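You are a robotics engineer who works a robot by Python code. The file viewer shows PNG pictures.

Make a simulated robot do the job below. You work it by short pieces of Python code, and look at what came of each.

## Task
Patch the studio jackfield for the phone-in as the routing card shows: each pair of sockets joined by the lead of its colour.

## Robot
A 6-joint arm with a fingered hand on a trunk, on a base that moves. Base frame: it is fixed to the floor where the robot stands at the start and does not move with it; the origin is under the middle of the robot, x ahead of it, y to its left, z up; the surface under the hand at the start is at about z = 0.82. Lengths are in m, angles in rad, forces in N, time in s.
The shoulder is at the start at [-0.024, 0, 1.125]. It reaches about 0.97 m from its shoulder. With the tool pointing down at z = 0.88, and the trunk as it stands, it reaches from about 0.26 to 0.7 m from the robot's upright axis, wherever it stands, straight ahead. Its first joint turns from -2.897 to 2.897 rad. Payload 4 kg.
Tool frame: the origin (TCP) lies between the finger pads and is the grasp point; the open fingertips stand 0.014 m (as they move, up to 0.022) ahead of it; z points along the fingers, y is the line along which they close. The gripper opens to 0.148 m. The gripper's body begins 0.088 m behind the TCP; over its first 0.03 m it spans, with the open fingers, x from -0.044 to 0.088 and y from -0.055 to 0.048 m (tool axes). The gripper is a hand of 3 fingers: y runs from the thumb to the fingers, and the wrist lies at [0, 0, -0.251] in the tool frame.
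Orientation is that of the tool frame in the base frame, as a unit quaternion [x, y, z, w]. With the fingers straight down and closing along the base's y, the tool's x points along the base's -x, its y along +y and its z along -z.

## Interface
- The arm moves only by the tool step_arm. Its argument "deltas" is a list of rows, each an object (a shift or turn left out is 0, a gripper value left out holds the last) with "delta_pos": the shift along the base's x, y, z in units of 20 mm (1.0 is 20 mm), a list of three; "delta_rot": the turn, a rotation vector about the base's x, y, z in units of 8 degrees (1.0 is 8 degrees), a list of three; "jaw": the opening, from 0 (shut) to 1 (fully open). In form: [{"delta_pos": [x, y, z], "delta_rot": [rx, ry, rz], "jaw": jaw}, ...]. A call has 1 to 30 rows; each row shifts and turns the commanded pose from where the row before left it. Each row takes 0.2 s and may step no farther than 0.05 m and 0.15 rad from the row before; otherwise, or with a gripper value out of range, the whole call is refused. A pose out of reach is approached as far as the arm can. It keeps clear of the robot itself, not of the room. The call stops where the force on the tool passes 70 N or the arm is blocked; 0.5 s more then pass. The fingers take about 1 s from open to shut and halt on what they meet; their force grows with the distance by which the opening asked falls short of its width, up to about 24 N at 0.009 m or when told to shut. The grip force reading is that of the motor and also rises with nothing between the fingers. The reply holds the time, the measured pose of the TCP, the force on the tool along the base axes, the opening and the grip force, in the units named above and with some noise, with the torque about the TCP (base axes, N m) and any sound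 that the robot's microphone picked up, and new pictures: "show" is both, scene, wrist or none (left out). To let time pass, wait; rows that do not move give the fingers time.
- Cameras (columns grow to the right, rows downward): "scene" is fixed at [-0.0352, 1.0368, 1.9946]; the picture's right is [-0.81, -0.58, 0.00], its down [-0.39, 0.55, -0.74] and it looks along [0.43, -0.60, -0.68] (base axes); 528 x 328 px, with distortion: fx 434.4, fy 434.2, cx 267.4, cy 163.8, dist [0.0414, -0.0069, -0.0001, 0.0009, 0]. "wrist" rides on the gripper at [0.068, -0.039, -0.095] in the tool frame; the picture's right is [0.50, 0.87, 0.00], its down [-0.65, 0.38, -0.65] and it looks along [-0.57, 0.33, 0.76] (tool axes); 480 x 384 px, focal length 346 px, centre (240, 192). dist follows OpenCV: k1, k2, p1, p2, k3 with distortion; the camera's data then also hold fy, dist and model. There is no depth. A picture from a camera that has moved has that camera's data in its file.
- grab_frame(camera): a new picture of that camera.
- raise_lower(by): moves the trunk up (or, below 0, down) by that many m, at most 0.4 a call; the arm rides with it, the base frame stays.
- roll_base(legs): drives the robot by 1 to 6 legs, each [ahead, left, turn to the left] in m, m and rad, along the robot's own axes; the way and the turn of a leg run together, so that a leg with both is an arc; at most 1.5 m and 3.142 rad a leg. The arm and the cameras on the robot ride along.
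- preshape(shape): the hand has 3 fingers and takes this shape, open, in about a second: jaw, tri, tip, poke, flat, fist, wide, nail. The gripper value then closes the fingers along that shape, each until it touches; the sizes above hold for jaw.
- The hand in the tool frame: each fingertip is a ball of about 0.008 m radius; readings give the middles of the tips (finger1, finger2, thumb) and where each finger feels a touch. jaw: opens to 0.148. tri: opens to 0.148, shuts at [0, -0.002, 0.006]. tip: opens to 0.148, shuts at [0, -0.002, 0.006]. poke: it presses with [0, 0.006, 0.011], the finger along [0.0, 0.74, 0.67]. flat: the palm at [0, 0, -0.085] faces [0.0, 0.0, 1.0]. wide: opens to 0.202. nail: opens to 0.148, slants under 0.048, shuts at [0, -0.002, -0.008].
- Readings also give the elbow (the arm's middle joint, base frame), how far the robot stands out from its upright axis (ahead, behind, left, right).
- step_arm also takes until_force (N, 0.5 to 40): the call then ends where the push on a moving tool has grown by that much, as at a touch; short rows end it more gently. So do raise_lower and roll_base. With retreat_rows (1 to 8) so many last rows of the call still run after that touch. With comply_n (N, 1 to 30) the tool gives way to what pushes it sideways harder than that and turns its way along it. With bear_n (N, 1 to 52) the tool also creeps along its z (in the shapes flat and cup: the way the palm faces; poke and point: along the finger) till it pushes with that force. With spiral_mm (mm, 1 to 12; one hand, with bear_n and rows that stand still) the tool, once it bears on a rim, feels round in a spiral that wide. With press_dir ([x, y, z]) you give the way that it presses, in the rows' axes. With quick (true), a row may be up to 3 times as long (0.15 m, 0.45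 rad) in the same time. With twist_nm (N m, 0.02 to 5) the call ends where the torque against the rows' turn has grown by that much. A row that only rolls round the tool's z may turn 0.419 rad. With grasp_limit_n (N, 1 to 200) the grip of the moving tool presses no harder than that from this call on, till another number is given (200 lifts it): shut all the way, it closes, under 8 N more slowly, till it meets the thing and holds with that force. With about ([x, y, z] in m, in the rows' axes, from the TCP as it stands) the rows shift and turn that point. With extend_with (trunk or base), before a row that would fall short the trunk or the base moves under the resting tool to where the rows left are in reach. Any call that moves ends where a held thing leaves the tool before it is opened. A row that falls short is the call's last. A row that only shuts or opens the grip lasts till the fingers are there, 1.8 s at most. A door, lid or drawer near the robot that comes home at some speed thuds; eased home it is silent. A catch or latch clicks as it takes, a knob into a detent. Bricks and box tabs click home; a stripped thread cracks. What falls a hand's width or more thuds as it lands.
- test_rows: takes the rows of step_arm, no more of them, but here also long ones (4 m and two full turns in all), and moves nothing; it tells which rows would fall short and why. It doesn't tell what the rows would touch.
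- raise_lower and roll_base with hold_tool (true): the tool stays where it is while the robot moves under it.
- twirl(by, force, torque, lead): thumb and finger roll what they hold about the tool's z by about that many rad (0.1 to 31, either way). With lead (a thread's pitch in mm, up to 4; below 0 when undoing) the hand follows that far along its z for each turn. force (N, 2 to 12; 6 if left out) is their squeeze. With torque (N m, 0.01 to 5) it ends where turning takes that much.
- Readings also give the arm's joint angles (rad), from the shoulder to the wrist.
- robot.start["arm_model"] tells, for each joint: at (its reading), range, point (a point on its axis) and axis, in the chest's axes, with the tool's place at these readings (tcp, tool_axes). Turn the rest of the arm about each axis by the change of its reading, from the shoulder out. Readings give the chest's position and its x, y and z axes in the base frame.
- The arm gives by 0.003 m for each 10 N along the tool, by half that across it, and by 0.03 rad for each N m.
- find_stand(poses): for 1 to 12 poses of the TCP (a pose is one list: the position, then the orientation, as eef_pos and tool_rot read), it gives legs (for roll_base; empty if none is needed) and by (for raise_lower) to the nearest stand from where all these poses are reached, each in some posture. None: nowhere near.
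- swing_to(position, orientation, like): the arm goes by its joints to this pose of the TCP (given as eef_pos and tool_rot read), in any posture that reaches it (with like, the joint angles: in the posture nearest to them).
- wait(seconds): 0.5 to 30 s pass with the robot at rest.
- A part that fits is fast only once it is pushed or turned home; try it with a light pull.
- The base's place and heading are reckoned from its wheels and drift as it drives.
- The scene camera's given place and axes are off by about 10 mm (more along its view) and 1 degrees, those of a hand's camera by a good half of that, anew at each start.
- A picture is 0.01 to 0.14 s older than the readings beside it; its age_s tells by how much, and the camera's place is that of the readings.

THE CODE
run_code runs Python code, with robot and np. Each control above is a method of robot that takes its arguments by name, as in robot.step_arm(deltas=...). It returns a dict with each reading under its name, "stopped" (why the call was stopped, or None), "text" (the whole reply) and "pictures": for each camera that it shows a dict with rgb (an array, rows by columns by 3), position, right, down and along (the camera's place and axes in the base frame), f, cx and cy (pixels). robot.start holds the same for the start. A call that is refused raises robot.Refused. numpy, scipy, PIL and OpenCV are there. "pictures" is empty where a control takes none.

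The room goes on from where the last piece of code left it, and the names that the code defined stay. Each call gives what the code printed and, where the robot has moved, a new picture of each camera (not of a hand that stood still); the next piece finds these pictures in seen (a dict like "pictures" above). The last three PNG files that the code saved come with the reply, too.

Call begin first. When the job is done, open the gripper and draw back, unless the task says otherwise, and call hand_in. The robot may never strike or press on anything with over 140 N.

Request:
begin()

```text
The code runs in /workdir/runs/start0.
clock: 0.0
eef_pos: [0.417, 0.0588, 1.2754]
tool_rot: [0.0, 1.0, 0.0, 0.0]
force: [0.5, -0.2, -0.3]
wrist_torque: [0.01, 0.04, -0.01]
width: 0.1479
grip_force: 0.0
shape: jaw
fingertips: [[0.0712, 0.0409, 0.0054], [-0.0707, 0.0408, 0.0059], [0.0004, -0.0818, 0.0064]]
joint angles: [-0.157, 0.038, 0.0, 1.4, -0.021, 1.571, -1.415]
elbow: [0.0758, 0.0084, 1.4885]
trunk travel left (down, up): [-0.275, 0.042]
robot x, y, heading: [-0.0001, -0.0038, 0.004]
stands out: [0.501, 0.278, 0.356, 0.26]
chest position: [-0.0539, 0.0001, 1.1293]
chest axes: [[0.9912, 0.0, -0.1322], [0.0, 1.0, 0.0], [0.1322, 0.0, 0.9912]]
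at 0 s; pictures: scene, wrist
```

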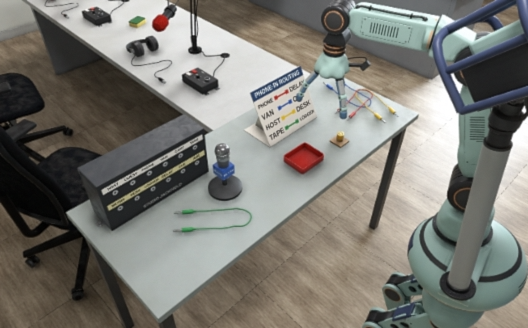

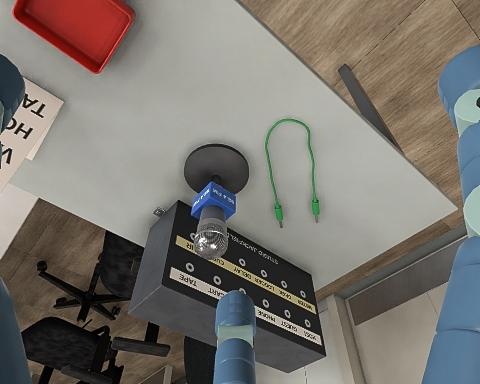

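```python
import cv2, json
from PIL import Image
print(robot.start.keys())
for k,v in robot.start.items():
    if k not in('pictures','text'): print(k,v)
for c,p in robot.start['pictures'].items():
    print(c,{k:v for k,v in p.items() if k!='rgb'})
def save(rgb,name,s=3,box=None):
    im=Image.fromarray(rgb)
    if box: im=im.crop(box)
    im=im.resize((int(im.width*s),int(im.height*s)),Image.LANCZOS); im.save(name)
save(robot.start['pictures']['scene']['rgb'],'a.png',3)
save(robot.start['pictures']['wrist']['rgb'],'b.png',3)
save(robot.start['pictures']['scene']['rgb'],'c.png',7,(230,40,430,180))
```

```text
dict_keys(['stopped', 'text', 'clock', 'eef_pos', 'tool_rot', 'force', 'wrist_torque', 'width', 'grip_force', 'shape', 'fingertips', 'joint angles', 'elbow', 'trunk travel left (down, up)', 'robot x, y, heading', 'stands out', 'chest position', 'chest axes', 'pictures', 'arm_model'])
stopped None
clock 0.0
eef_pos [0.417, 0.0588, 1.2754]
tool_rot [0.0, 1.0, 0.0, 0.0]
force [0.5, -0.2, -0.3]
wrist_torque [0.01, 0.04, -0.01]
width 0.1479
grip_force 0.0
shape jaw
fingertips [[0.0712, 0.0409, 0.0054], [-0.0707, 0.0408, 0.0059], [0.0004, -0.0818, 0.0064]]
joint angles [-0.157, 0.038, 0.0, 1.4, -0.021, 1.571, -1.415]
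elbow [0.0758, 0.0084, 1.4885]
trunk travel left (down, up) [-0.275, 0.042]
robot x, y, heading [-0.0001, -0.0038, 0.004]
stands out [0.501, 0.278, 0.356, 0.26]
chest position [-0.0539, 0.0001, 1.1293]
chest axes [[0.9912, 0.0, -0.1322], [0.0, 1.0, 0.0], [0.1322, 0.0, 0.9912]]
arm_model {'at': [-0.15673, 0.03875, 0.0, 1.39958, -0.02077, 1.57149, -1.41529], 'range': [[-2.86234, 2.86234], [-1.46608, 2.05949], [0.0, 0.0], [0.03491, 2.56563], [-2.86234, 2.86234], [-2.00713, 2.00713], [-3.00197, 3.00197]], 'point': [[0.03, 0.0, -0.1675], [0.03, 0.0, 0.0], [0.0343, 0.0007, 0.1122], [0.0818, 0.0082, 0.3726], [0.1852, 0.0245, 0.4249], [0.4153, 0.0609, 0.456], [0.4246, 0.0609, 0.3866]], 'axis': [[0.0, 0.0, -1.0], [-0.1561, 0.9877, 0.0], [0.0, 0.0, 0.0], [-0.1561, 0.9877, 0.0], [0.9791, 0.1547, 0.1321], [-0.1533, 0.988, -0.0206], [0.1329, 0.0, -0.9911]], 'slides': [False, False, False, False, False, False, False], 'tcp': [0.4486, 0.0609, 0.2075], 'tool_axes': [[-0.9911, 0.0001, -0.1329], [0.0001, 1.0, 0.0], [0.1329, 0.0, -0.9911]]}
scene {'position': array([-0.0352,  1.0368,  1.9946]), 'right': array([-0.8142, -0.5806,  0.    ]), 'down': array([-0.392 ,  0.5497, -0.7376]), 'along': array([ 0.4283, -0.6006, -0.6752]), 'f': 434.4, 'cx': 267.4, 'cy': 163.8, 'fy': 434.2, 'dist': array([ 0.0414, -0.0069, -0.0001,  0.0009,  0.    ]), 'model': 'radial', 'age_s': 0.044}
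wrist {'position': array([0.3503, 0.0215, 1.3688]), 'right': array([-4.996e-01,  8.662e-01,  6.000e-04]), 'down': array([0.6548, 0.3771, 0.655 ]), 'along': array([ 0.5671,  0.3277, -0.7556]), 'f': 346.1, 'cx': 240.0, 'cy': 192.0, 'age_s': 0.026}
at 0 s; pictures: a.png, b.png, c.png
```

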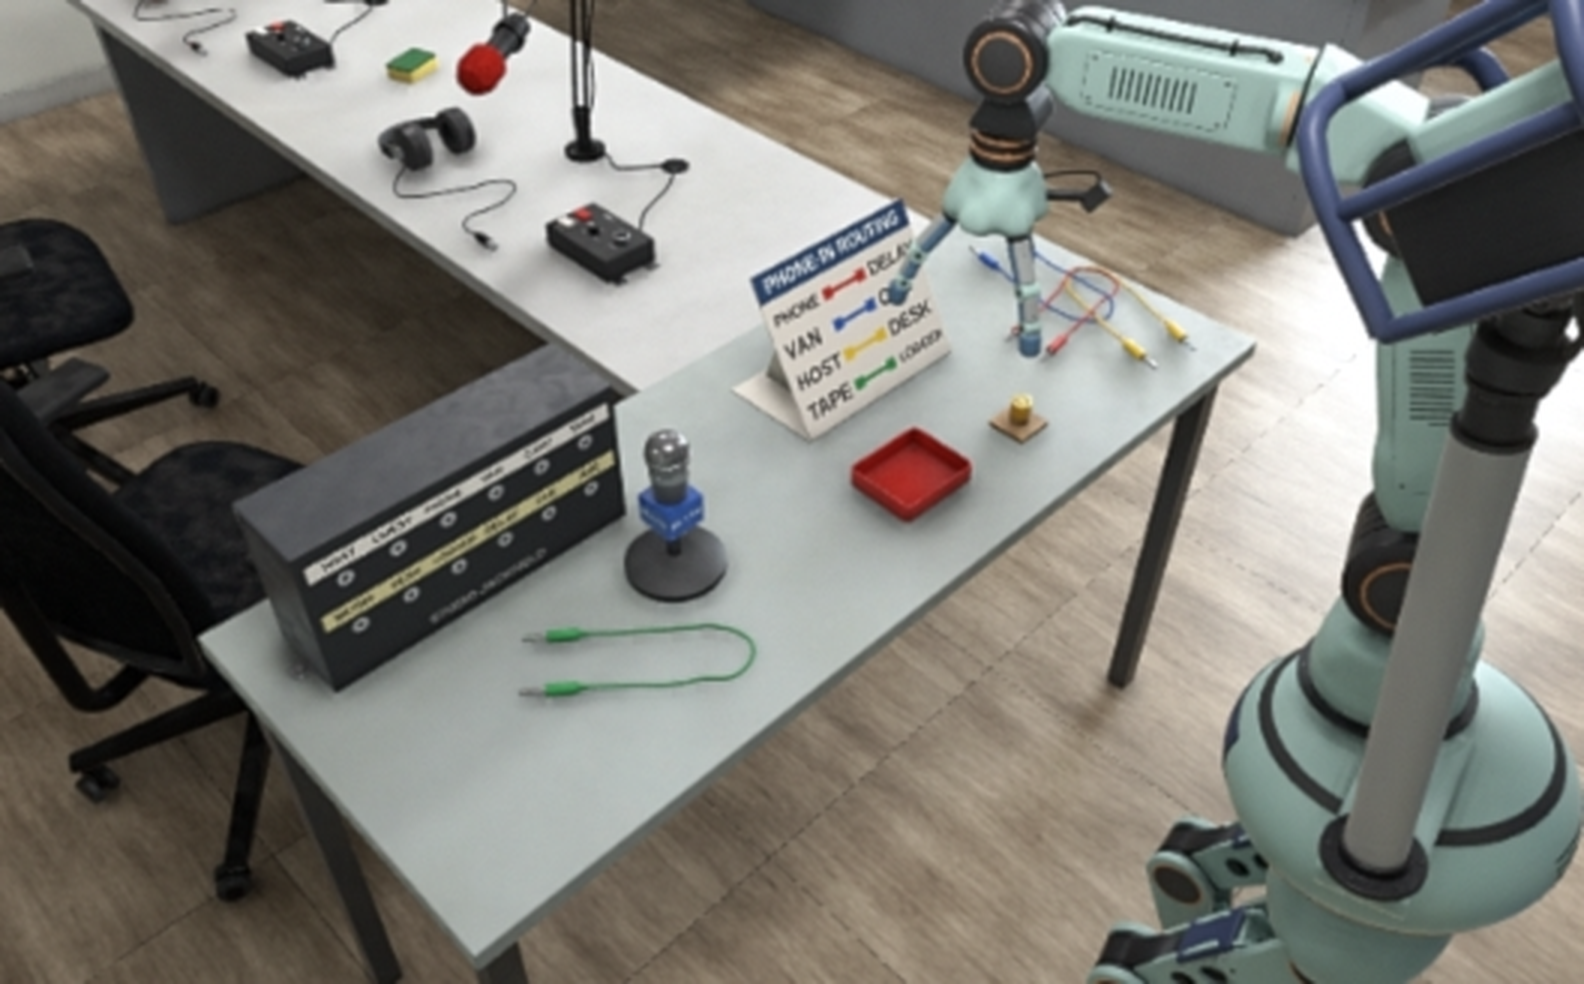

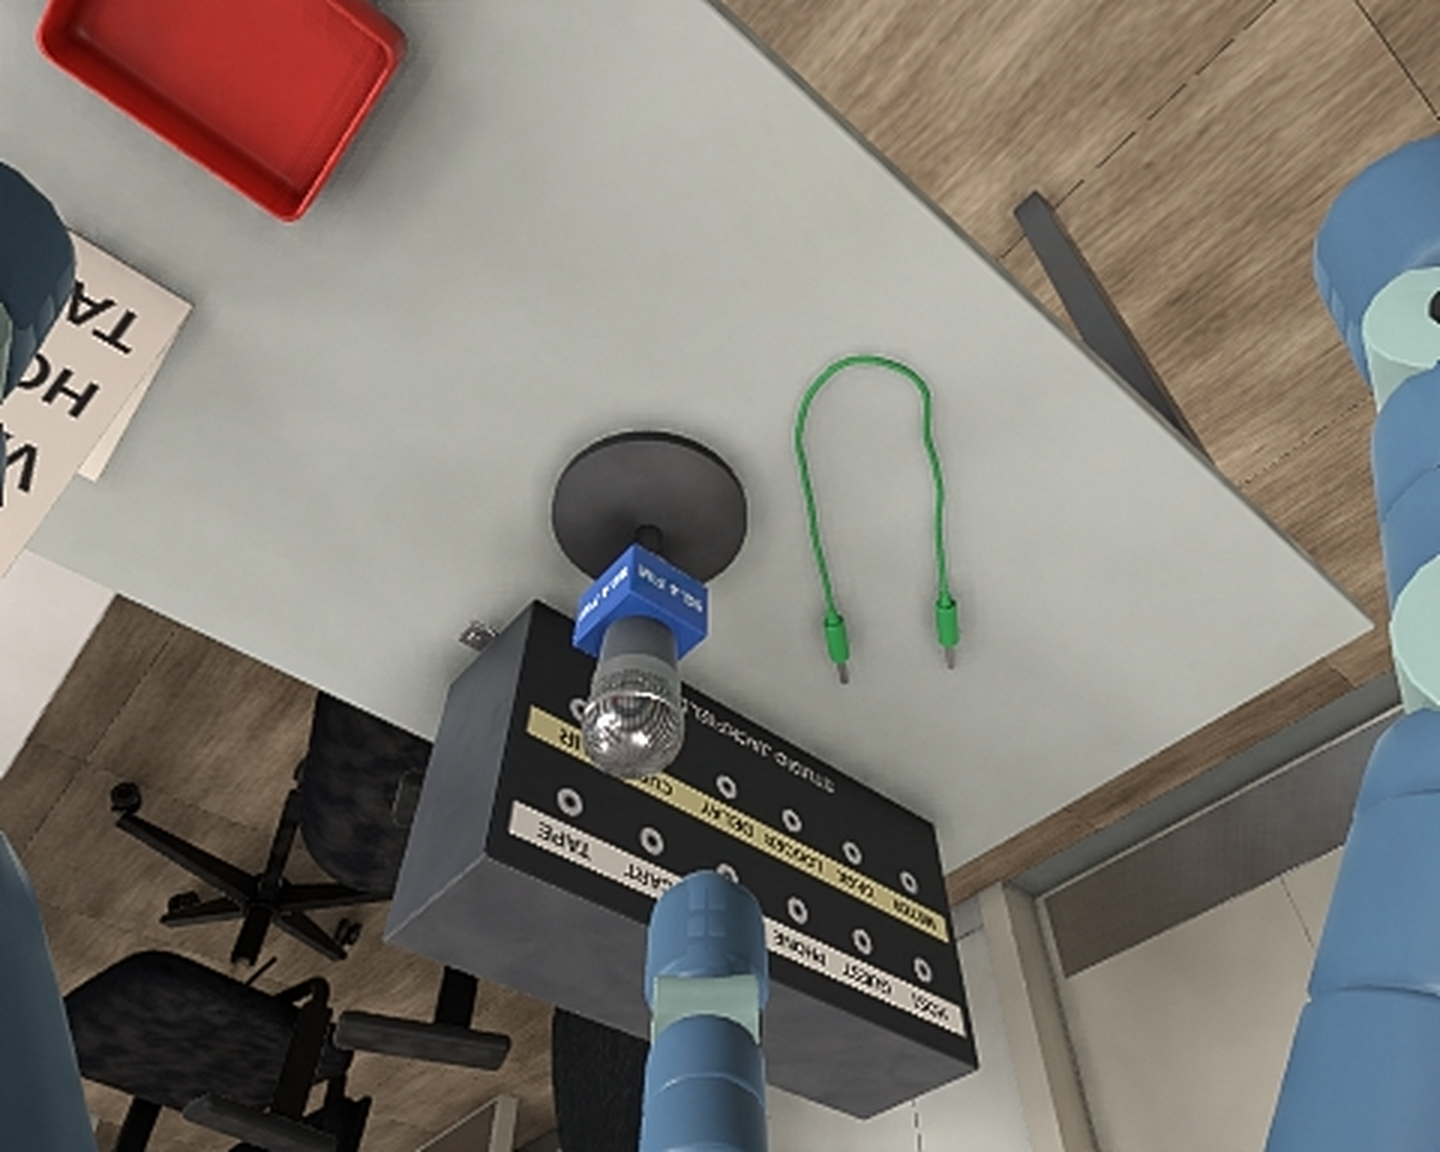

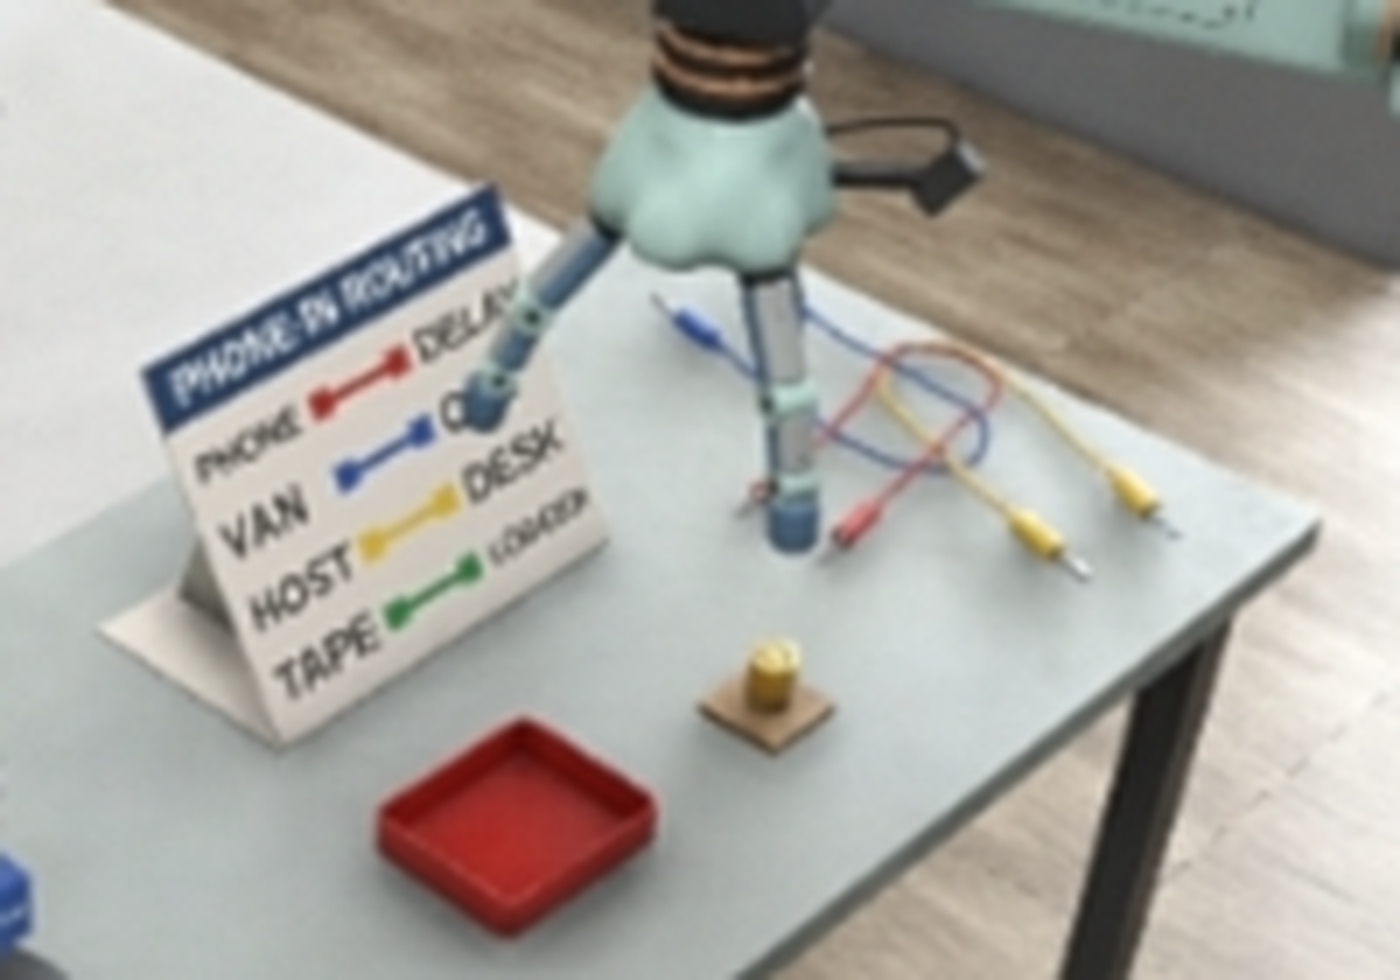

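```python
from scipy.spatial.transform import Rotation as R
np.set_printoptions(precision=4,suppress=True,linewidth=150)
def ray(p,u,v):
    if 'dist' in p:
        K=np.array([[p['f'],0,p['cx']],[0,p.get('fy',p['f']),p['cy']],[0,0,1]])
        x,y=cv2.undistortPoints(np.array([[[u,v]]],float),K,np.array(p['dist'],float))[0,0]
    else:
        x=(u-p['cx'])/p['f']; y=(v-p['cy'])/p['f']
    d=np.array(p['along'])+x*np.array(p['right'])+y*np.array(p['down'])
    return np.array(p['position']),d/np.linalg.norm(d)
def onz(p,u,v,z=0.82):
    o,d=ray(p,u,v); return o+d*(z-o[2])/d[2]
def proj(p,X):
    X=np.array(X)-p['position']
    x=X@p['right']/(X@p['along']); y=X@p['down']/(X@p['along'])
    if 'dist' in p:
        k=p['dist']; r2=x*x+y*y; s=1+k[0]*r2+k[1]*r2*r2
        x,y=x*s+2*k[2]*x*y+k[3]*(r2+2*x*x),y*s+k[2]*(r2+2*y*y)+2*k[3]*x*y
    return np.array([p['cx']+p['f']*x,p['cy']+p.get('fy',p['f'])*y])
def tri(obs):
    A=np.zeros((3,3));b=np.zeros(3);rs=[]
    for p,u,v in obs:
        o,d=ray(p,u,v);M=np.eye(3)-np.outer(d,d);A+=M;b+=M@o;rs.append((o,M))
    X=np.linalg.solve(A,b)
    return X,[round(float(np.linalg.norm(M@(X-o))),4) for o,M in rs]
S0=robot.start['pictures']['scene'];W0=robot.start['pictures']['wrist']
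for n,(a,b) in dict(TAPE=((585,442),(569,801)),CART=((542,467),(651,840)),PHONE=((447,519),(797,910)),GUEST=((398,548),(863,941)),HOST=((346,577),(922,968)),METER=((361,624),(908,881)),DESK=((411,595),(851,852)),LOGGER=((459,567),(791,820)),DELAY=((505,539),(726,786)),
  g1=((565,635),(835,638)),g2=((565,688),(947,622)),mictop=((667,447),(632,735)),corner=((478,962),(1372,626)),jfbl=((336,688),(933,824)),jfbr=((625,513),(535,600)),jftl=((283,563),(977,1068)),jftr=((612,390),(487,857))).items():
    print(n,*tri([(S0,a[0]/3,a[1]/3),(W0,b[0]/3,b[1]/3)]))
for n,a in dict(micbase=(675,567),tray=(910,485),brass=(1018,425),cardl=(812,437),cardr=(950,355),y1=(1133,348),y2=(1175,332),r1=(1057,345),b1=(987,260),c1=(1255,345),c2=(200,638),c3=(478,962),c4=(1030,235)).items():
    print(n,onz(S0,a[0]/3,a[1]/3))
```

```text
TAPE [0.875  0.2086 0.9659] [0.0073, 0.0073]
CART [0.8845 0.2729 0.9671] [0.0071, 0.0071]
PHONE [0.9065 0.4019 0.9692] [0.0078, 0.0078]
GUEST [0.9153 0.4657 0.9704] [0.0074, 0.0074]
HOST [0.9261 0.5282 0.9702] [0.0079, 0.0079]
METER [0.927  0.5283 0.894 ] [0.0083, 0.0083]
DESK [0.9171 0.4651 0.8928] [0.0077, 0.0077]
LOGGER [0.9064 0.4017 0.8918] [0.0077, 0.0077]
DELAY [0.8959 0.3372 0.8916] [0.0081, 0.0081]
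g1 [0.7822 0.3655 0.8207] [0.0083, 0.0083]
g2 [0.7253 0.4252 0.8237] [0.008, 0.008]
mictop [0.7526 0.1946 1.0084] [0.0082, 0.0082]
corner [0.5749 0.7099 0.8114] [0.0048, 0.0048]
jfbl [0.9369 0.5749 0.8183] [0.0112, 0.0112]
jfbr [0.8698 0.1594 0.8102] [0.0098, 0.0098]
jftl [0.9408 0.5806 1.0278] [0.0069, 0.0069]
jftr [0.8677 0.1622 1.0236] [0.0037, 0.0037]
micbase [0.7582 0.1991 0.82  ]
tray [ 0.5995 -0.1023  0.82  ]
brass [ 0.5426 -0.2979  0.82  ]
cardl [ 0.7642 -0.1078  0.82  ]
cardr [ 0.7054 -0.3849  0.82  ]
y1 [ 0.4894 -0.5596  0.82  ]
y2 [ 0.4549 -0.6345  0.82  ]
r1 [ 0.5863 -0.5005  0.82  ]
b1 [ 0.7902 -0.6461  0.82  ]
c1 [ 0.3432 -0.6721  0.82  ]
c2 [1.14   0.6136 0.82  ]
c3 [0.5759 0.712  0.82  ]
c4 [ 0.7694 -0.7558  0.82  ]
at 0 s; pictures: none, as the robot has not moved
```

```python
for sh in ['jaw','tip','nail']:
    r=robot.preshape(shape=sh)
    print(sh,r['width'],r['fingertips'])
    for j in [0.5,0.33,0.25,0.18,0.1,0.0]:
        r=robot.step_arm(deltas=[{'jaw':j}],show='both' if j==0.18 else 'none')
        print('  ',j,r['width'],r['grip_force'],r['fingertips'])
        if j==0.18:
            a=Image.fromarray(r['pictures']['wrist']['rgb']).resize((960,768)); b=Image.fromarray(r['pictures']['scene']['rgb']).crop((290,10,390,130)).resize((640,768),Image.LANCZOS)
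            im=Image.new('RGB',(1600,768));im.paste(a,(0,0));im.paste(b,(960,0));im.save(sh+'.png')
print(r['text'])
```

```text
jaw 0.1479 [[0.0712, 0.0409, 0.0054], [-0.0707, 0.0408, 0.0059], [0.0004, -0.0818, 0.0064]]
   0.5 0.0735 0.1 [[0.0377, 0.0218, 0.006], [-0.0382, 0.0219, 0.0059], [-0.0005, -0.0444, 0.0053]]
   0.33 0.0468 0.1 [[0.0271, 0.0156, 0.0058], [-0.0275, 0.0158, 0.0057], [-0.0003, -0.0325, 0.0063]]
   0.25 0.036 0.1 [[0.0205, 0.0134, 0.0053], [-0.0213, 0.0131, 0.0055], [-0.0002, -0.0261, 0.0058]]
   0.18 0.0261 0.1 [[0.0163, 0.0096, 0.005], [-0.016, 0.0086, 0.006], [0.0004, -0.0211, 0.0052]]
   0.1 0.0138 0.1 [[0.0127, 0.0069, 0.0054], [-0.0121, 0.0068, 0.0051], [0.0004, -0.014, 0.006]]
   0.0 0.0 23.9 [[0.0061, 0.0037, 0.0056], [-0.0058, 0.0039, 0.0058], [-0.0001, -0.0068, 0.0057]]
tip 0.1406 [[0.0644, 0.0372, 0.0084], [-0.0641, 0.0364, 0.0093], [0.0001, -0.0751, 0.0092]]
   0.5 0.0733 0.0 [[0.0386, 0.0226, 0.0056], [-0.0382, 0.0217, 0.0063], [0.0003, -0.0445, 0.0067]]
   0.33 0.0492 0.1 [[0.0275, 0.0164, 0.0056], [-0.0272, 0.0162, 0.0062], [0.0008, -0.0316, 0.0063]]
   0.25 0.0366 0.1 [[0.0207, 0.0116, 0.0045], [-0.0207, 0.0123, 0.0047], [-0.0003, -0.0261, 0.006]]
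   0.18 0.0266 0.1 [[0.0183, 0.01, 0.007], [-0.018, 0.0102, 0.0055], [0.0003, -0.0215, 0.0058]]
   0.1 0.0136 0.0 [[0.0069, 0.0042, 0.0028], [-0.0076, 0.0039, 0.0034], [-0.0001, -0.0099, 0.0031]]
   0.0 0.0003 24.2 [[0.0052, 0.0037, 0.0064], [-0.0062, 0.0041, 0.0061], [0.0001, -0.0062, 0.0061]]
nail 0.1394 [[0.0662, 0.0388, 0.0076], [-0.0658, 0.0378, 0.0082], [-0.0002, -0.0751, 0.0095]]
   0.5 0.0722 0.1 [[0.038, 0.0214, 0.0061], [-0.038, 0.022, 0.0059], [0.0, -0.044, 0.0064]]
   0.33 0.0474 0.1 [[0.0265, 0.0148, -0.0085], [-0.0261, 0.015, -0.0093], [0.0001, -0.0305, -0.0076]]
   0.25 0.0374 0.1 [[0.0215, 0.0136, -0.0096], [-0.0218, 0.013, -0.009], [-0.0002, -0.026, -0.0085]]
   0.18 0.0263 0.0 [[0.0171, 0.0097, -0.0095], [-0.0169, 0.0095, -0.0089], [0.0003, -0.022, -0.0087]]
   0.1 0.014 0.0 [[0.0103, 0.0063, -0.0103], [-0.0103, 0.0063, -0.0096], [0.0001, -0.0142, -0.0089]]
   0.0 0.0001 23.6 [[0.0056, 0.0032, -0.0081], [-0.0055, 0.0039, -0.009], [0.0002, -0.006, -0.0083]]
clock: 25.4
eef_pos: [0.417, 0.0588, 1.2754]
tool_rot: [0.0, 1.0, 0.0, 0.0]
force: [-0.4, -0.6, -0.3]
mean force: [-0.05, -0.29, -0.02]
wrist_torque: [0.02, -0.01, 0.0]
width: 0.0001
grip_force: 23.6
shape: nail
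fingertips: [[0.0056, 0.0032, -0.0081], [-0.0055, 0.0039, -0.009], [0.0002, -0.006, -0.0083]]
joint angles: [-0.157, 0.038, 0.0, 1.4, -0.021, 1.571, -1.415]
elbow: [0.0758, 0.0084, 1.4885]
joints allow a turn about the tool's z of: [4.363, -1.571]
trunk travel left (down, up): [-0.275, 0.042]
robot x, y, heading: [-0.0001, -0.0038, 0.004]
stands out: [0.476, 0.278, 0.356, 0.26]
chest position: [-0.0539, 0.0001, 1.1293]
chest axes: [[0.9912, 0.0, -0.1322], [0.0, 1.0, 0.0], [0.1322, 0.0, 0.9912]]
at 25 s; pictures: scene, wrist, jaw.png, tip.png, nail.png
```

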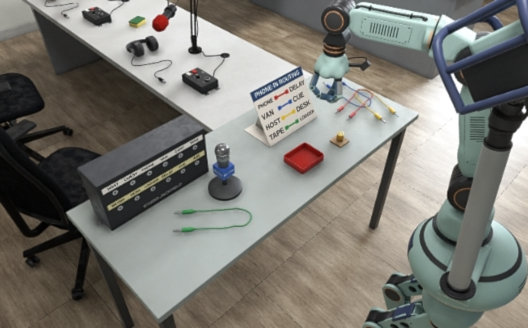

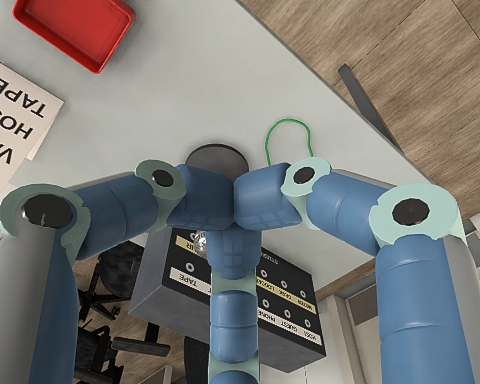

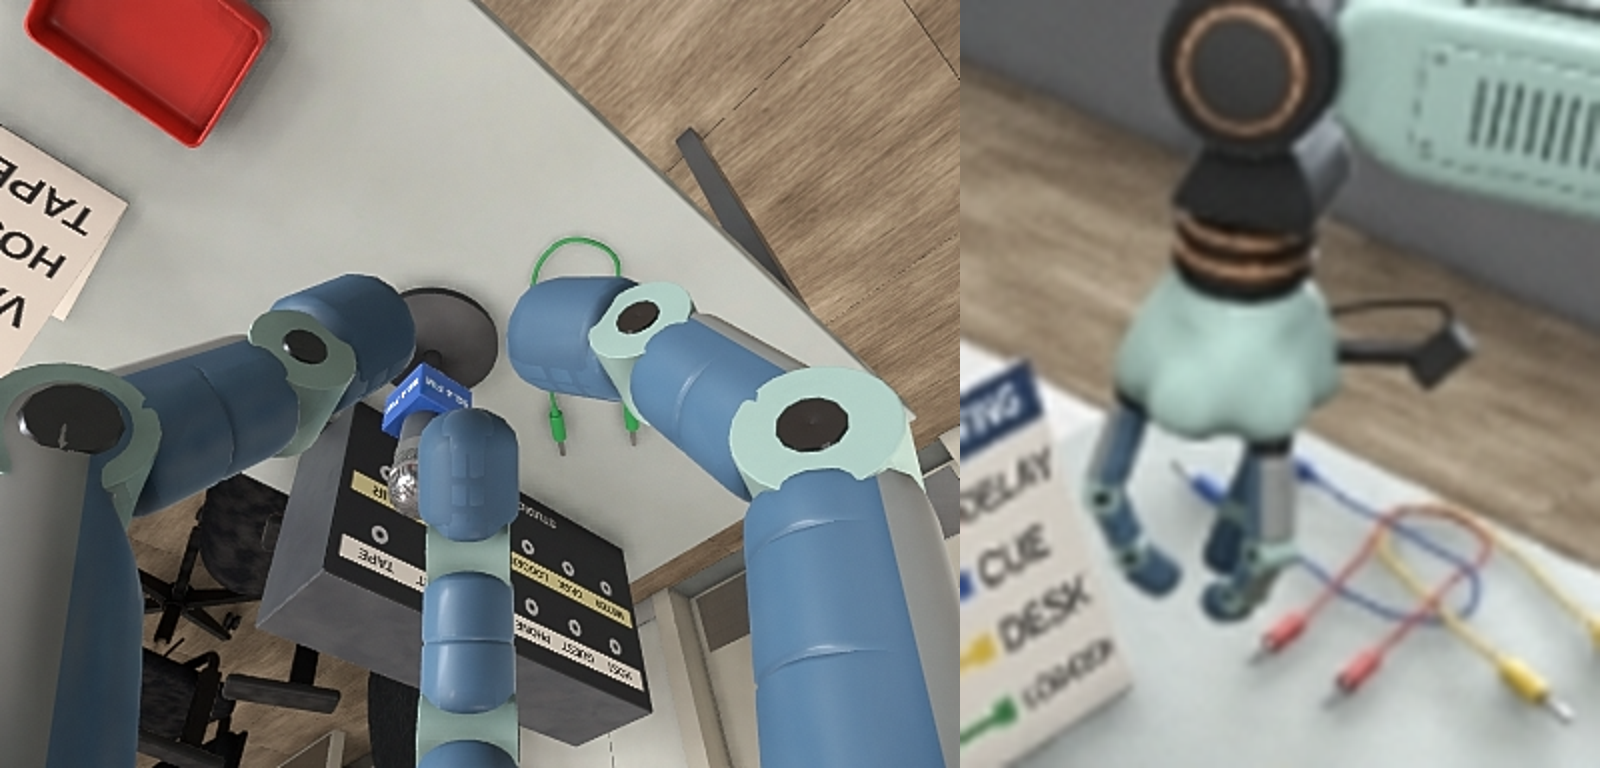

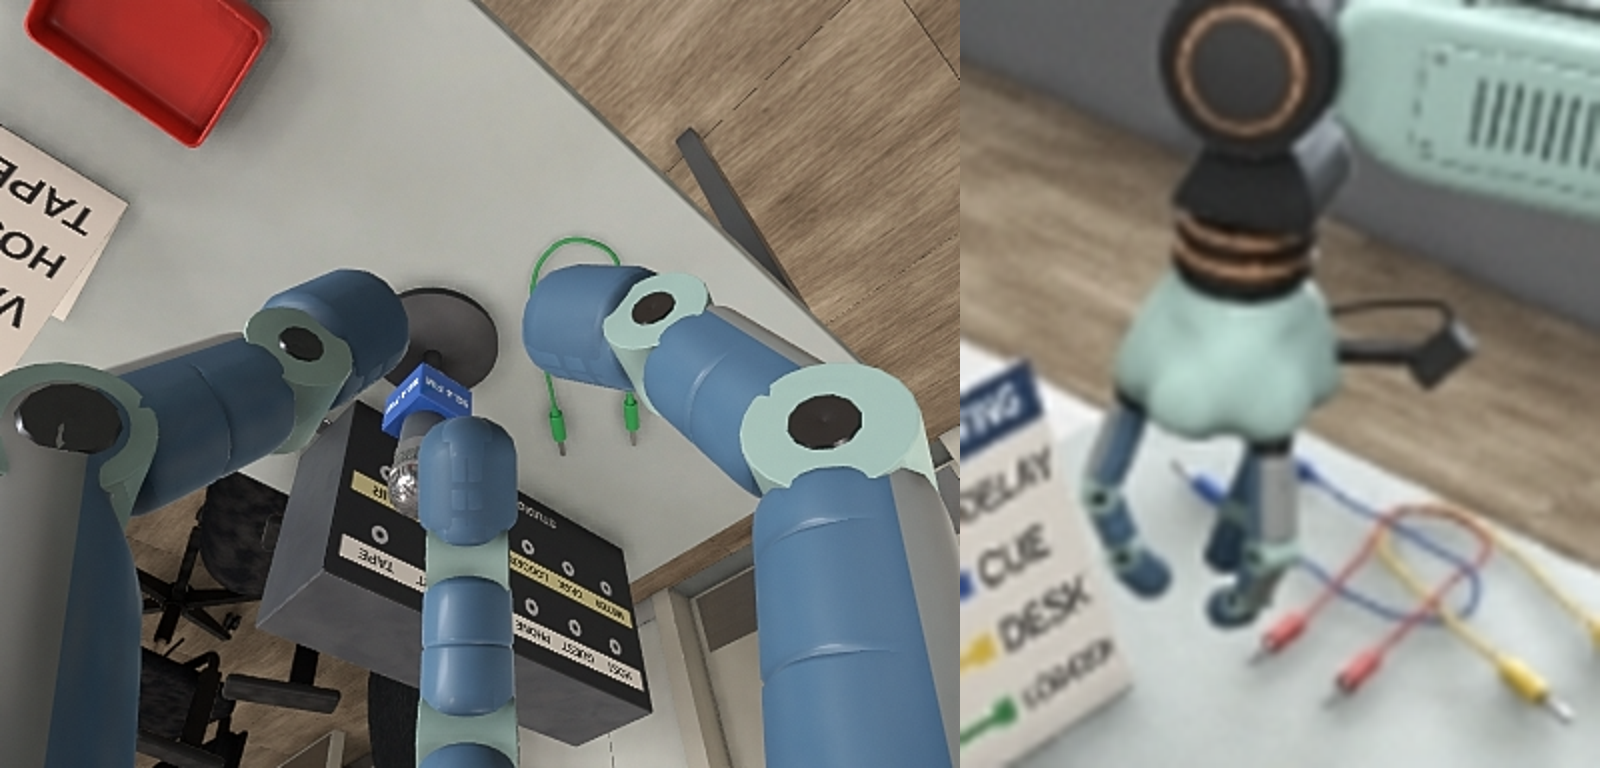

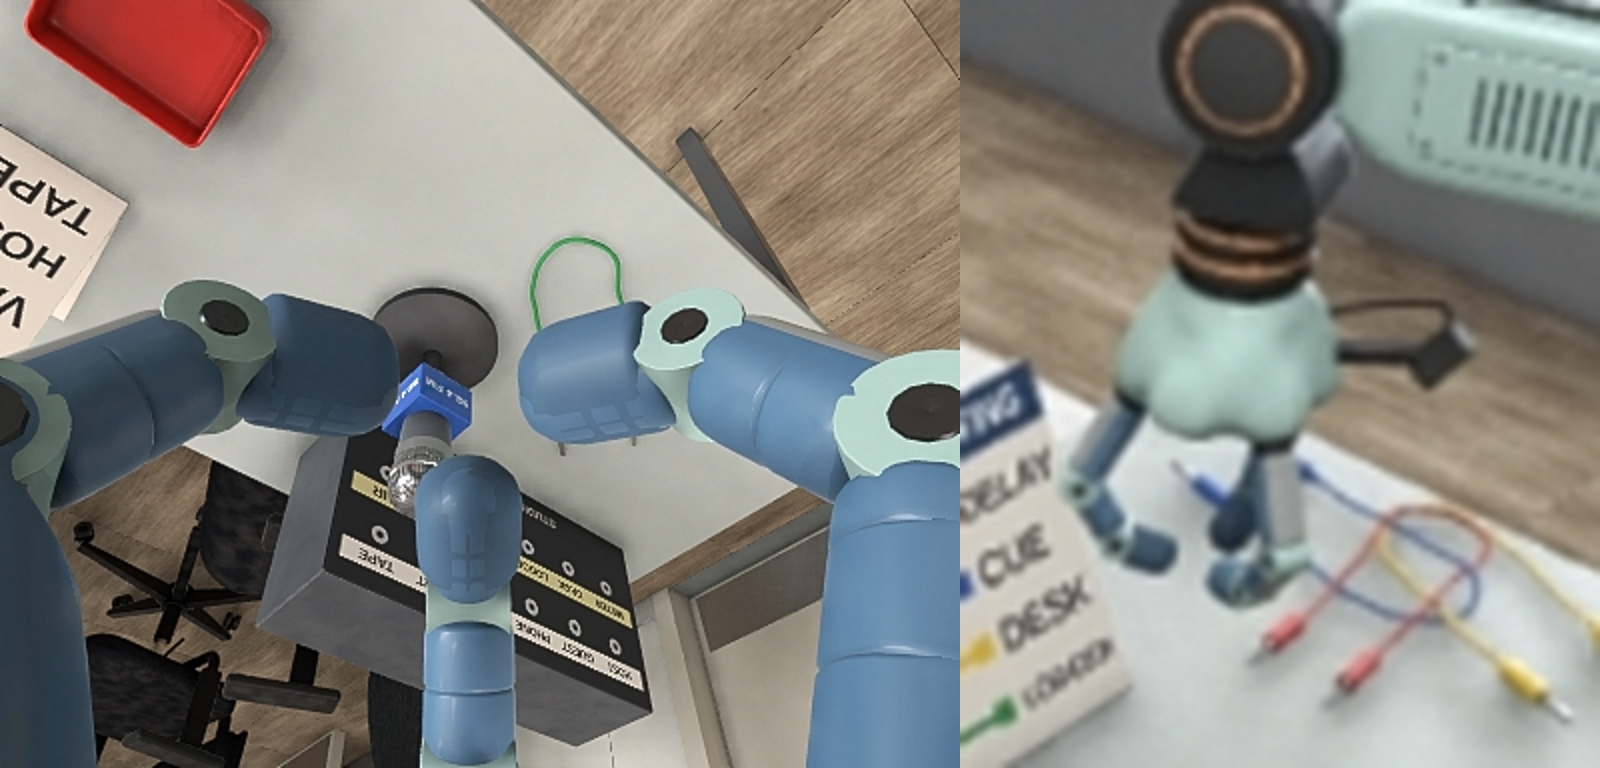

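```python
LAST={}
def upd(r):
    LAST.clear();LAST.update(r);return r
def cur():
    return np.array(LAST['eef_pos']),R.from_quat(LAST['tool_rot'])
def brief(r=None):
    r=r or LAST
    print('stop:',r['stopped'],'| pos',r['eef_pos'],'F',r['force'],'w',r['width'],'gf',r['grip_force'],'q',r['joint angles'], '|', [l for l in r['text'].split('\n') if any(s in l for s in('sound','touch','short','heard','click'))])
def rows_to(p0,R0,p1,R1,step=0.03,ast=0.11,jaw=None):
    d=np.array(p1)-p0; rv=(R1*R0.inv()).as_rotvec()
    n=int(max(1,np.ceil(np.linalg.norm(d)/step),np.ceil(np.linalg.norm(rv)/ast)))
    row={'delta_pos':list(map(float,d/n/0.02)),'delta_rot':list(map(float,rv/n/np.radians(8)))}
    if jaw is not None: row['jaw']=jaw
    return [dict(row) for _ in range(n)]
def goto(p=None,Rt=None,step=0.03,ast=0.11,jaw=None,show='none',**kw):
    p0,R0=cur()
    if p is None:p=p0
    if Rt is None:Rt=R0
    rows=rows_to(p0,R0,p,Rt,step,ast,jaw)
    while rows:
        r=upd(robot.step_arm(deltas=rows[:30],show=show if len(rows)<=30 else 'none',**kw)); rows=rows[30:]
        if r['stopped']: print('STOPPED',r['stopped']);break
    return r
def test(p,Rt):
    p0,R0=cur()
    r=robot.test_rows(deltas=rows_to(p0,R0,p,Rt,0.1,0.3)); return r['text']
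def grab(c='wrist'):
    r=robot.grab_frame(camera=c); return r['pictures'][c]
upd(robot.preshape(shape='jaw'))
r=robot.grab_frame(camera='wrist');print(r.keys(),r['text'])
PSI=-0.167
U=np.array([np.cos(PSI),np.sin(PSI),0]);V=np.array([-np.sin(PSI),np.cos(PSI),0]);Z=np.array([0,0,1.])
def T(u,v,z):return u*U+v*V+z*Z
def toT(X):return np.array([X@U,X@V,X[2]])
r=upd(robot.roll_base(legs=[[0,0,PSI-0.004],[0.0,0.47,0]]))
print(r['text'])
```

```text
dict_keys(['stopped', 'text', 'taken', 'pictures']) taken
clock: 32.1
eef_pos: [0.5043, 0.4598, 1.2753]
tool_rot: [0.087, 0.996, 0.0, 0.0]
force: [0.4, -0.5, -0.1]
wrist_torque: [0.02, 0.03, -0.04]
width: 0.1473
grip_force: 0.0
shape: jaw
fingertips: [[0.0707, 0.0404, 0.0065], [-0.0699, 0.0407, 0.0056], [0.0, -0.0816, 0.0053]]
joint angles: [-0.157, 0.038, 0.0, 1.4, -0.021, 1.571, -1.415]
elbow: [0.1607, 0.4642, 1.4879]
trunk travel left (down, up): [-0.275, 0.042]
robot x, y, heading: [0.0798, 0.4732, -0.176]
stands out: [0.5, 0.278, 0.356, 0.26]
chest position: [0.0288, 0.482, 1.1299]
chest axes: [[0.9762, -0.1721, -0.1322], [0.1737, 0.9848, 0.0003], [0.1302, -0.0233, 0.9912]]
at 32 s; pictures: scene, wrist
```

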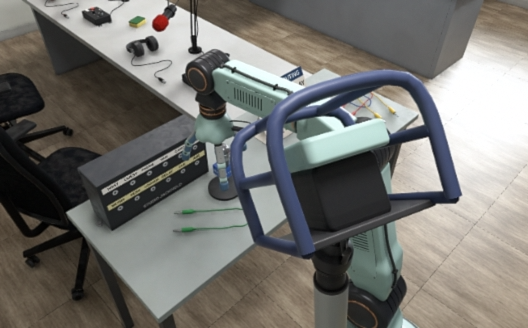

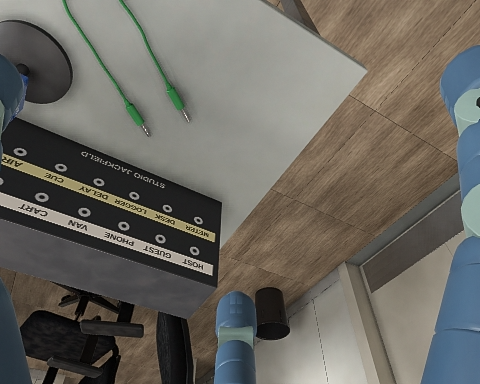

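```python
from scipy.optimize import least_squares
AM=robot.start['arm_model']
def fk(q,st=None):
    st=st or LAST
    Rm=np.eye(3);t=np.zeros(3);pts=[]
    for i in range(7):
        a=np.array(AM['axis'][i]);p=np.array(AM['point'][i])
        pts.append(Rm@p+t)
        if np.linalg.norm(a)<.1: continue
        Ri=R.from_rotvec(a/np.linalg.norm(a)*(q[i]-AM['at'][i])).as_matrix()
        t=t+Rm@(p-Ri@p);Rm=Rm@Ri
    C=np.array(st['chest axes']).T;c=np.array(st['chest position'])
    return C@(Rm@np.array(AM['tcp'])+t)+c, C@Rm@np.array(AM['tool_axes']).T, [C@p+c for p in pts]
def ik(p,Rt,q0=None,st=None):
    q0=np.array(q0 if q0 is not None else LAST['joint angles'],float);idx=[0,1,3,4,5,6]
    def f(x):
        q=np.zeros(7);q[idx]=x;P,M,_=fk(q,st)
        return np.r_[P-p,0.3*R.from_matrix(M@Rt.as_matrix().T).as_rotvec()]
    s=least_squares(f,q0[idx]);q=np.zeros(7);q[idx]=s.x
    return q,np.linalg.norm(s.fun)
print(fk(LAST['joint angles'])[:2])
# nominal camera in tool
def cam_in_tool(p,r):
    Rt=R.from_quat(r['tool_rot']).as_matrix()
    return Rt.T@(p['position']-np.array(r['eef_pos'])),Rt.T@np.c_[p['right'],p['down'],p['along']]
print(cam_in_tool(W0,robot.start));print(cam_in_tool(seen['wrist'],LAST))
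CP=np.array([0.068,-0.039,-0.095]);CR=R.from_matrix(cam_in_tool(W0,robot.start)[1])
def ori(yaw=0,th=60,roll=0):
    # yaw deg from U (left +), th tilt from vertical, finger1 on top/front
    f=np.cos(np.radians(yaw))*U+np.sin(np.radians(yaw))*V;th=np.radians(th)
    z=np.sin(th)*f-np.cos(th)*Z;t=np.cos(th)*f+np.sin(th)*Z;s=np.cross(z,t)
    return R.from_matrix(np.c_[t,s,z])*R.from_euler('z',-30+roll,degrees=True)
def look(Rt,target,dist):
    al=(Rt*CR).as_matrix()[:,2]
    return np.array(target)-al*dist-Rt.apply(CP)
PC=T(0.827,0.53,0.93)
views=[]
for yaw,th,roll,dist in [(20,60,0,0.42),(30,75,0,0.35),(0,45,-60,0.4),(20,30,-120,0.4),(-20,40,-200,0.4),(0,20,-240,0.4),(0,80,60,0.35),(0,45,120,.4),(0,30,180,.4)]:
    Rt=ori(yaw,th,roll);p=look(Rt,PC,dist);q,e=ik(p,Rt)
    print(yaw,th,roll,toT(p),toT(p+Rt.apply(CP)),q,round(e,4))
```

```text
(array([0.5042, 0.46  , 1.2765]), array([[-0.9848,  0.1738,  0.0015],
       [ 0.1738,  0.9848,  0.    ],
       [-0.0016,  0.0002, -0.9999]]))
(array([ 0.0667, -0.0373, -0.0934]), array([[ 0.4996, -0.6548, -0.5671],
       [ 0.8662,  0.3771,  0.3277],
       [-0.0006, -0.655 ,  0.7556]]))
(array([ 0.0674, -0.04  , -0.0935]), array([[ 0.4996, -0.6555, -0.5664],
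       [ 0.8662,  0.3785,  0.3261],
       [ 0.0005, -0.6536,  0.7569]]))
20 60 0 [0.6338 0.6411 1.1261] [0.5518 0.6834 1.2077] [-0.2073  0.2657  0.      1.9161  2.6273  0.2391 -1.6921] 0.0
30 75 0 [0.6367 0.5712 1.0465] [0.5322 0.5891 1.1091] [ 0.0588  0.5185  0.      2.0123  2.4061  0.9325 -1.7628] 0.0
0 45 -60 [0.6153 0.6889 1.0114] [0.5206 0.7569 1.051 ] [-0.4446  0.4743  0.      1.7942  1.5809 -0.3439 -1.3057] 0.0
20 30 -120 [0.5803 0.4399 1.0177] [0.4718 0.4006 1.0608] [ 0.1681  0.3588  0.      1.8164  0.658   0.4548 -2.1072] 0.0
-20 40 -200 [0.6172 0.4139 1.0685] [0.5235 0.3659 1.1323] [ 0.0154  0.3106  0.      1.8059 -0.7615  0.301  -1.4501] 0.0
0 20 -240 [0.8426 0.3711 1.1562] [0.8468 0.3031 1.2589] [ 0.138   1.018   0.      0.2108  0.0679  1.2631 -3.2805] 0.0816
0 80 60 [0.6863 0.5303 1.108 ] [0.6064 0.5301 1.2017] [-0.1185  0.4554  0.      1.9599 -2.9878  0.8081 -1.1504] 0.0
0 45 120 [0.7456 0.3711 1.1417] [0.706  0.3031 1.2364] [ 0.1838  0.5356  0.      1.2401  0.3319  0.4792 -3.5564] 0.0
0 30 180 [0.6441 0.3708 1.0637] [0.5625 0.3031 1.1263] [ 0.2004  0.4377  0.      1.5278  0.244   0.5433 -2.4706] 0.0
at 32 s; pictures: none, as the robot has not moved
```

```python
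from scipy.spatial.transform import Slerp
LO=np.array([r[0] for r in AM['range']]);HI=np.array([r[1] for r in AM['range']])
def pathq(poses,q0=None,n=12,st=None,p0=None,R0=None,verbose=True):
    q=np.array(q0 if q0 is not None else LAST['joint angles'])
    if p0 is None:p0,R0=cur()
    ok=True
    for p1,R1 in poses:
        rv=(R1*R0.inv()).as_rotvec();m6=9;mar=9;em=0;jump=0
        for s in np.linspace(0,1,n+1)[1:]:
            qn,e=ik(p0+(p1-p0)*s,R.from_rotvec(rv*s)*R0,q,st);jump=max(jump,np.abs(qn-q).max());q=qn
            m6=min(m6,abs(q[5]));em=max(em,e);mar=min(mar,np.delete(np.minimum(q-LO,HI-q),2).min())
        if verbose:print(toT(p1),'q',np.round(q,2),'min|q6| %.2f margin %.2f err %.4f jump %.2f'%(m6,mar,em,jump))
        ok&=(mar>0.03 and em<1e-3 and jump<0.8)
        p0,R0=p1,R1
    return ok,q
views=[]
for yaw,th,roll,dist,tg in [(0,10,-120,0.42,T(.8,.5,.9)),(0,25,-120,0.36,T(.82,.5,.92)),(25,25,-130,0.36,T(.82,.58,.92)),(-25,25,-110,0.38,T(.82,.5,.92)),(0,25,-90,0.38,T(.82,.5,.92)),(0,15,-60,0.40,T(.82,.5,.92)),(0,20,-160,0.42,T(.8,.55,.92)),(0,0,-190,0.42,T(.8,.55,.92))]:
    Rt=ori(yaw,th,roll);p=look(Rt,tg,dist);views.append((p,Rt))
print(pathq(views))
for i in range(4):
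    p=grab();print(p['position'],p['along'])
```

```text
[0.5677 0.4997 1.0848] q [-0.05  0.37  0.    1.48 -0.02  0.98 -1.  ] min|q6| 0.98 margin 0.49 err 0.0000 jump 0.06
[0.6025 0.4997 1.0139] q [-0.05  0.41  0.    1.71 -0.05  0.46 -0.97] min|q6| 0.46 margin 0.86 err 0.0000 jump 0.04
[0.6366 0.464  1.0149] q [ 0.1   0.52  0.    1.51  0.4   0.64 -2.04] min|q6| 0.46 margin 0.87 err 0.0000 jump 0.11
[0.6208 0.6252 1.0231] q [-0.35  0.55  0.    1.44 -0.51  0.77  0.22] min|q6| 0.50 margin 0.97 err 0.0000 jump 0.23
[0.6048 0.585  1.0317] q [-0.22  0.42  0.    1.64 -0.22  0.54 -0.16] min|q6| 0.54 margin 0.93 err 0.0000 jump 0.04
[0.6774 0.6589 1.0964] q [-0.3   0.75  0.    0.8  -0.12  1.22  0.31] min|q6| 0.59 margin 0.77 err 0.0000 jump 0.10
[0.5825 0.4233 1.0775] q [ 0.11  0.33  0.    1.61  0.08  0.73 -1.91] min|q6| 0.73 margin 0.86 err 0.0000 jump 0.22
[0.733  0.365  1.1424] q [ 0.15  0.99  0.    0.21  0.02  1.67 -2.42] min|q6| 0.81 margin 0.18 err 0.0662 jump 0.47
(np.False_, array([ 0.1518,  0.9901,  0.    ,  0.2108,  0.0206,  1.6697, -2.4221]))
[0.431  0.4321 1.3688] [ 0.6144  0.223  -0.7569]
[0.431  0.4321 1.3688] [ 0.6144  0.223  -0.7569]
[0.431  0.4321 1.3688] [ 0.6144  0.223  -0.7569]
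[0.431  0.4321 1.3688] [ 0.6144  0.223  -0.7569]
at 32 s; pictures: none, as the robot has not moved
```

```python
def snap():
    r=upd(robot.step_arm(deltas=[{}],show='wrist'))
    p=dict(r['pictures']['wrist']);p['tcp']=np.array(r['eef_pos']);p['Rt']=R.from_quat(r['tool_rot']);p['tips']=np.array(r['fingertips']);p['q']=r['joint angles']
    return p
cal=[]
for p,Rt in views[:7]:
    r=goto(p,Rt)
    if r['stopped']:break
    s=snap();cal.append(s);print(s['tcp']-p,np.degrees((s['Rt']*Rt.inv()).as_rotvec()),cam_in_tool(s,LAST)[0],np.degrees((CR.inv()*R.from_matrix(cam_in_tool(s,LAST)[1])).as_rotvec()),LAST['chest position'])
def montage(ims,name,cols=3,s=1):
    w,h=int(ims[0].shape[1]*s),int(ims[0].shape[0]*s);rows=(len(ims)+cols-1)//cols
    M=Image.new('RGB',(w*cols,h*rows))
    for i,a in enumerate(ims):M.paste(Image.fromarray(a).resize((w,h),Image.LANCZOS),(i%cols*w,i//cols*h))
    M.save(name)
montage([c['rgb'] for c in cal],'a.png',4)
save(cal[1]['rgb'],'b.png',3)
```

```text
[-0.0004 -0.0005  0.0015] [-0.0019 -0.1488  0.1544] [ 0.0676 -0.0381 -0.0923] [ 0.2723 -0.2088  0.1136] [0.0284, 0.482, 1.1301]
[ 0.0023  0.001  -0.0007] [ 0.0767 -0.0119 -0.0298] [ 0.0672 -0.0378 -0.0928] [ 0.1587 -0.0714  0.0436] [0.0284, 0.482, 1.1301]
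[-0.001  -0.0001 -0.0002] [-0.0498  0.0505 -0.2502] [ 0.0669 -0.0394 -0.0931] [ 0.0957  0.0067 -0.1049] [0.0284, 0.4819, 1.1301]
[-0.0015 -0.0019  0.0001] [ 0.0645 -0.1612  0.2503] [ 0.0677 -0.0395 -0.0937] [ 0.1586 -0.0966 -0.0936] [0.0283, 0.4821, 1.1301]
[0.0012 0.0021 0.0012] [ 0.0004  0.2987 -0.4268] [ 0.0663 -0.0391 -0.0917] [0.0747 0.101  0.0082] [0.0282, 0.4819, 1.1301]
[-0.0013  0.0001  0.0017] [-0.3508 -0.2191  0.2786] [ 0.0675 -0.0386 -0.0927] [ 0.0982  0.0541 -0.1089] [0.0285, 0.482, 1.1301]
[ 0.0031 -0.0012 -0.0023] [-0.0217  0.1246 -0.2064] [ 0.0674 -0.0376 -0.0935] [ 0.0177 -0.1654  0.0548] [0.0283, 0.482, 1.1301]
at 48 s; pictures: scene, wrist, a.png, b.png
```

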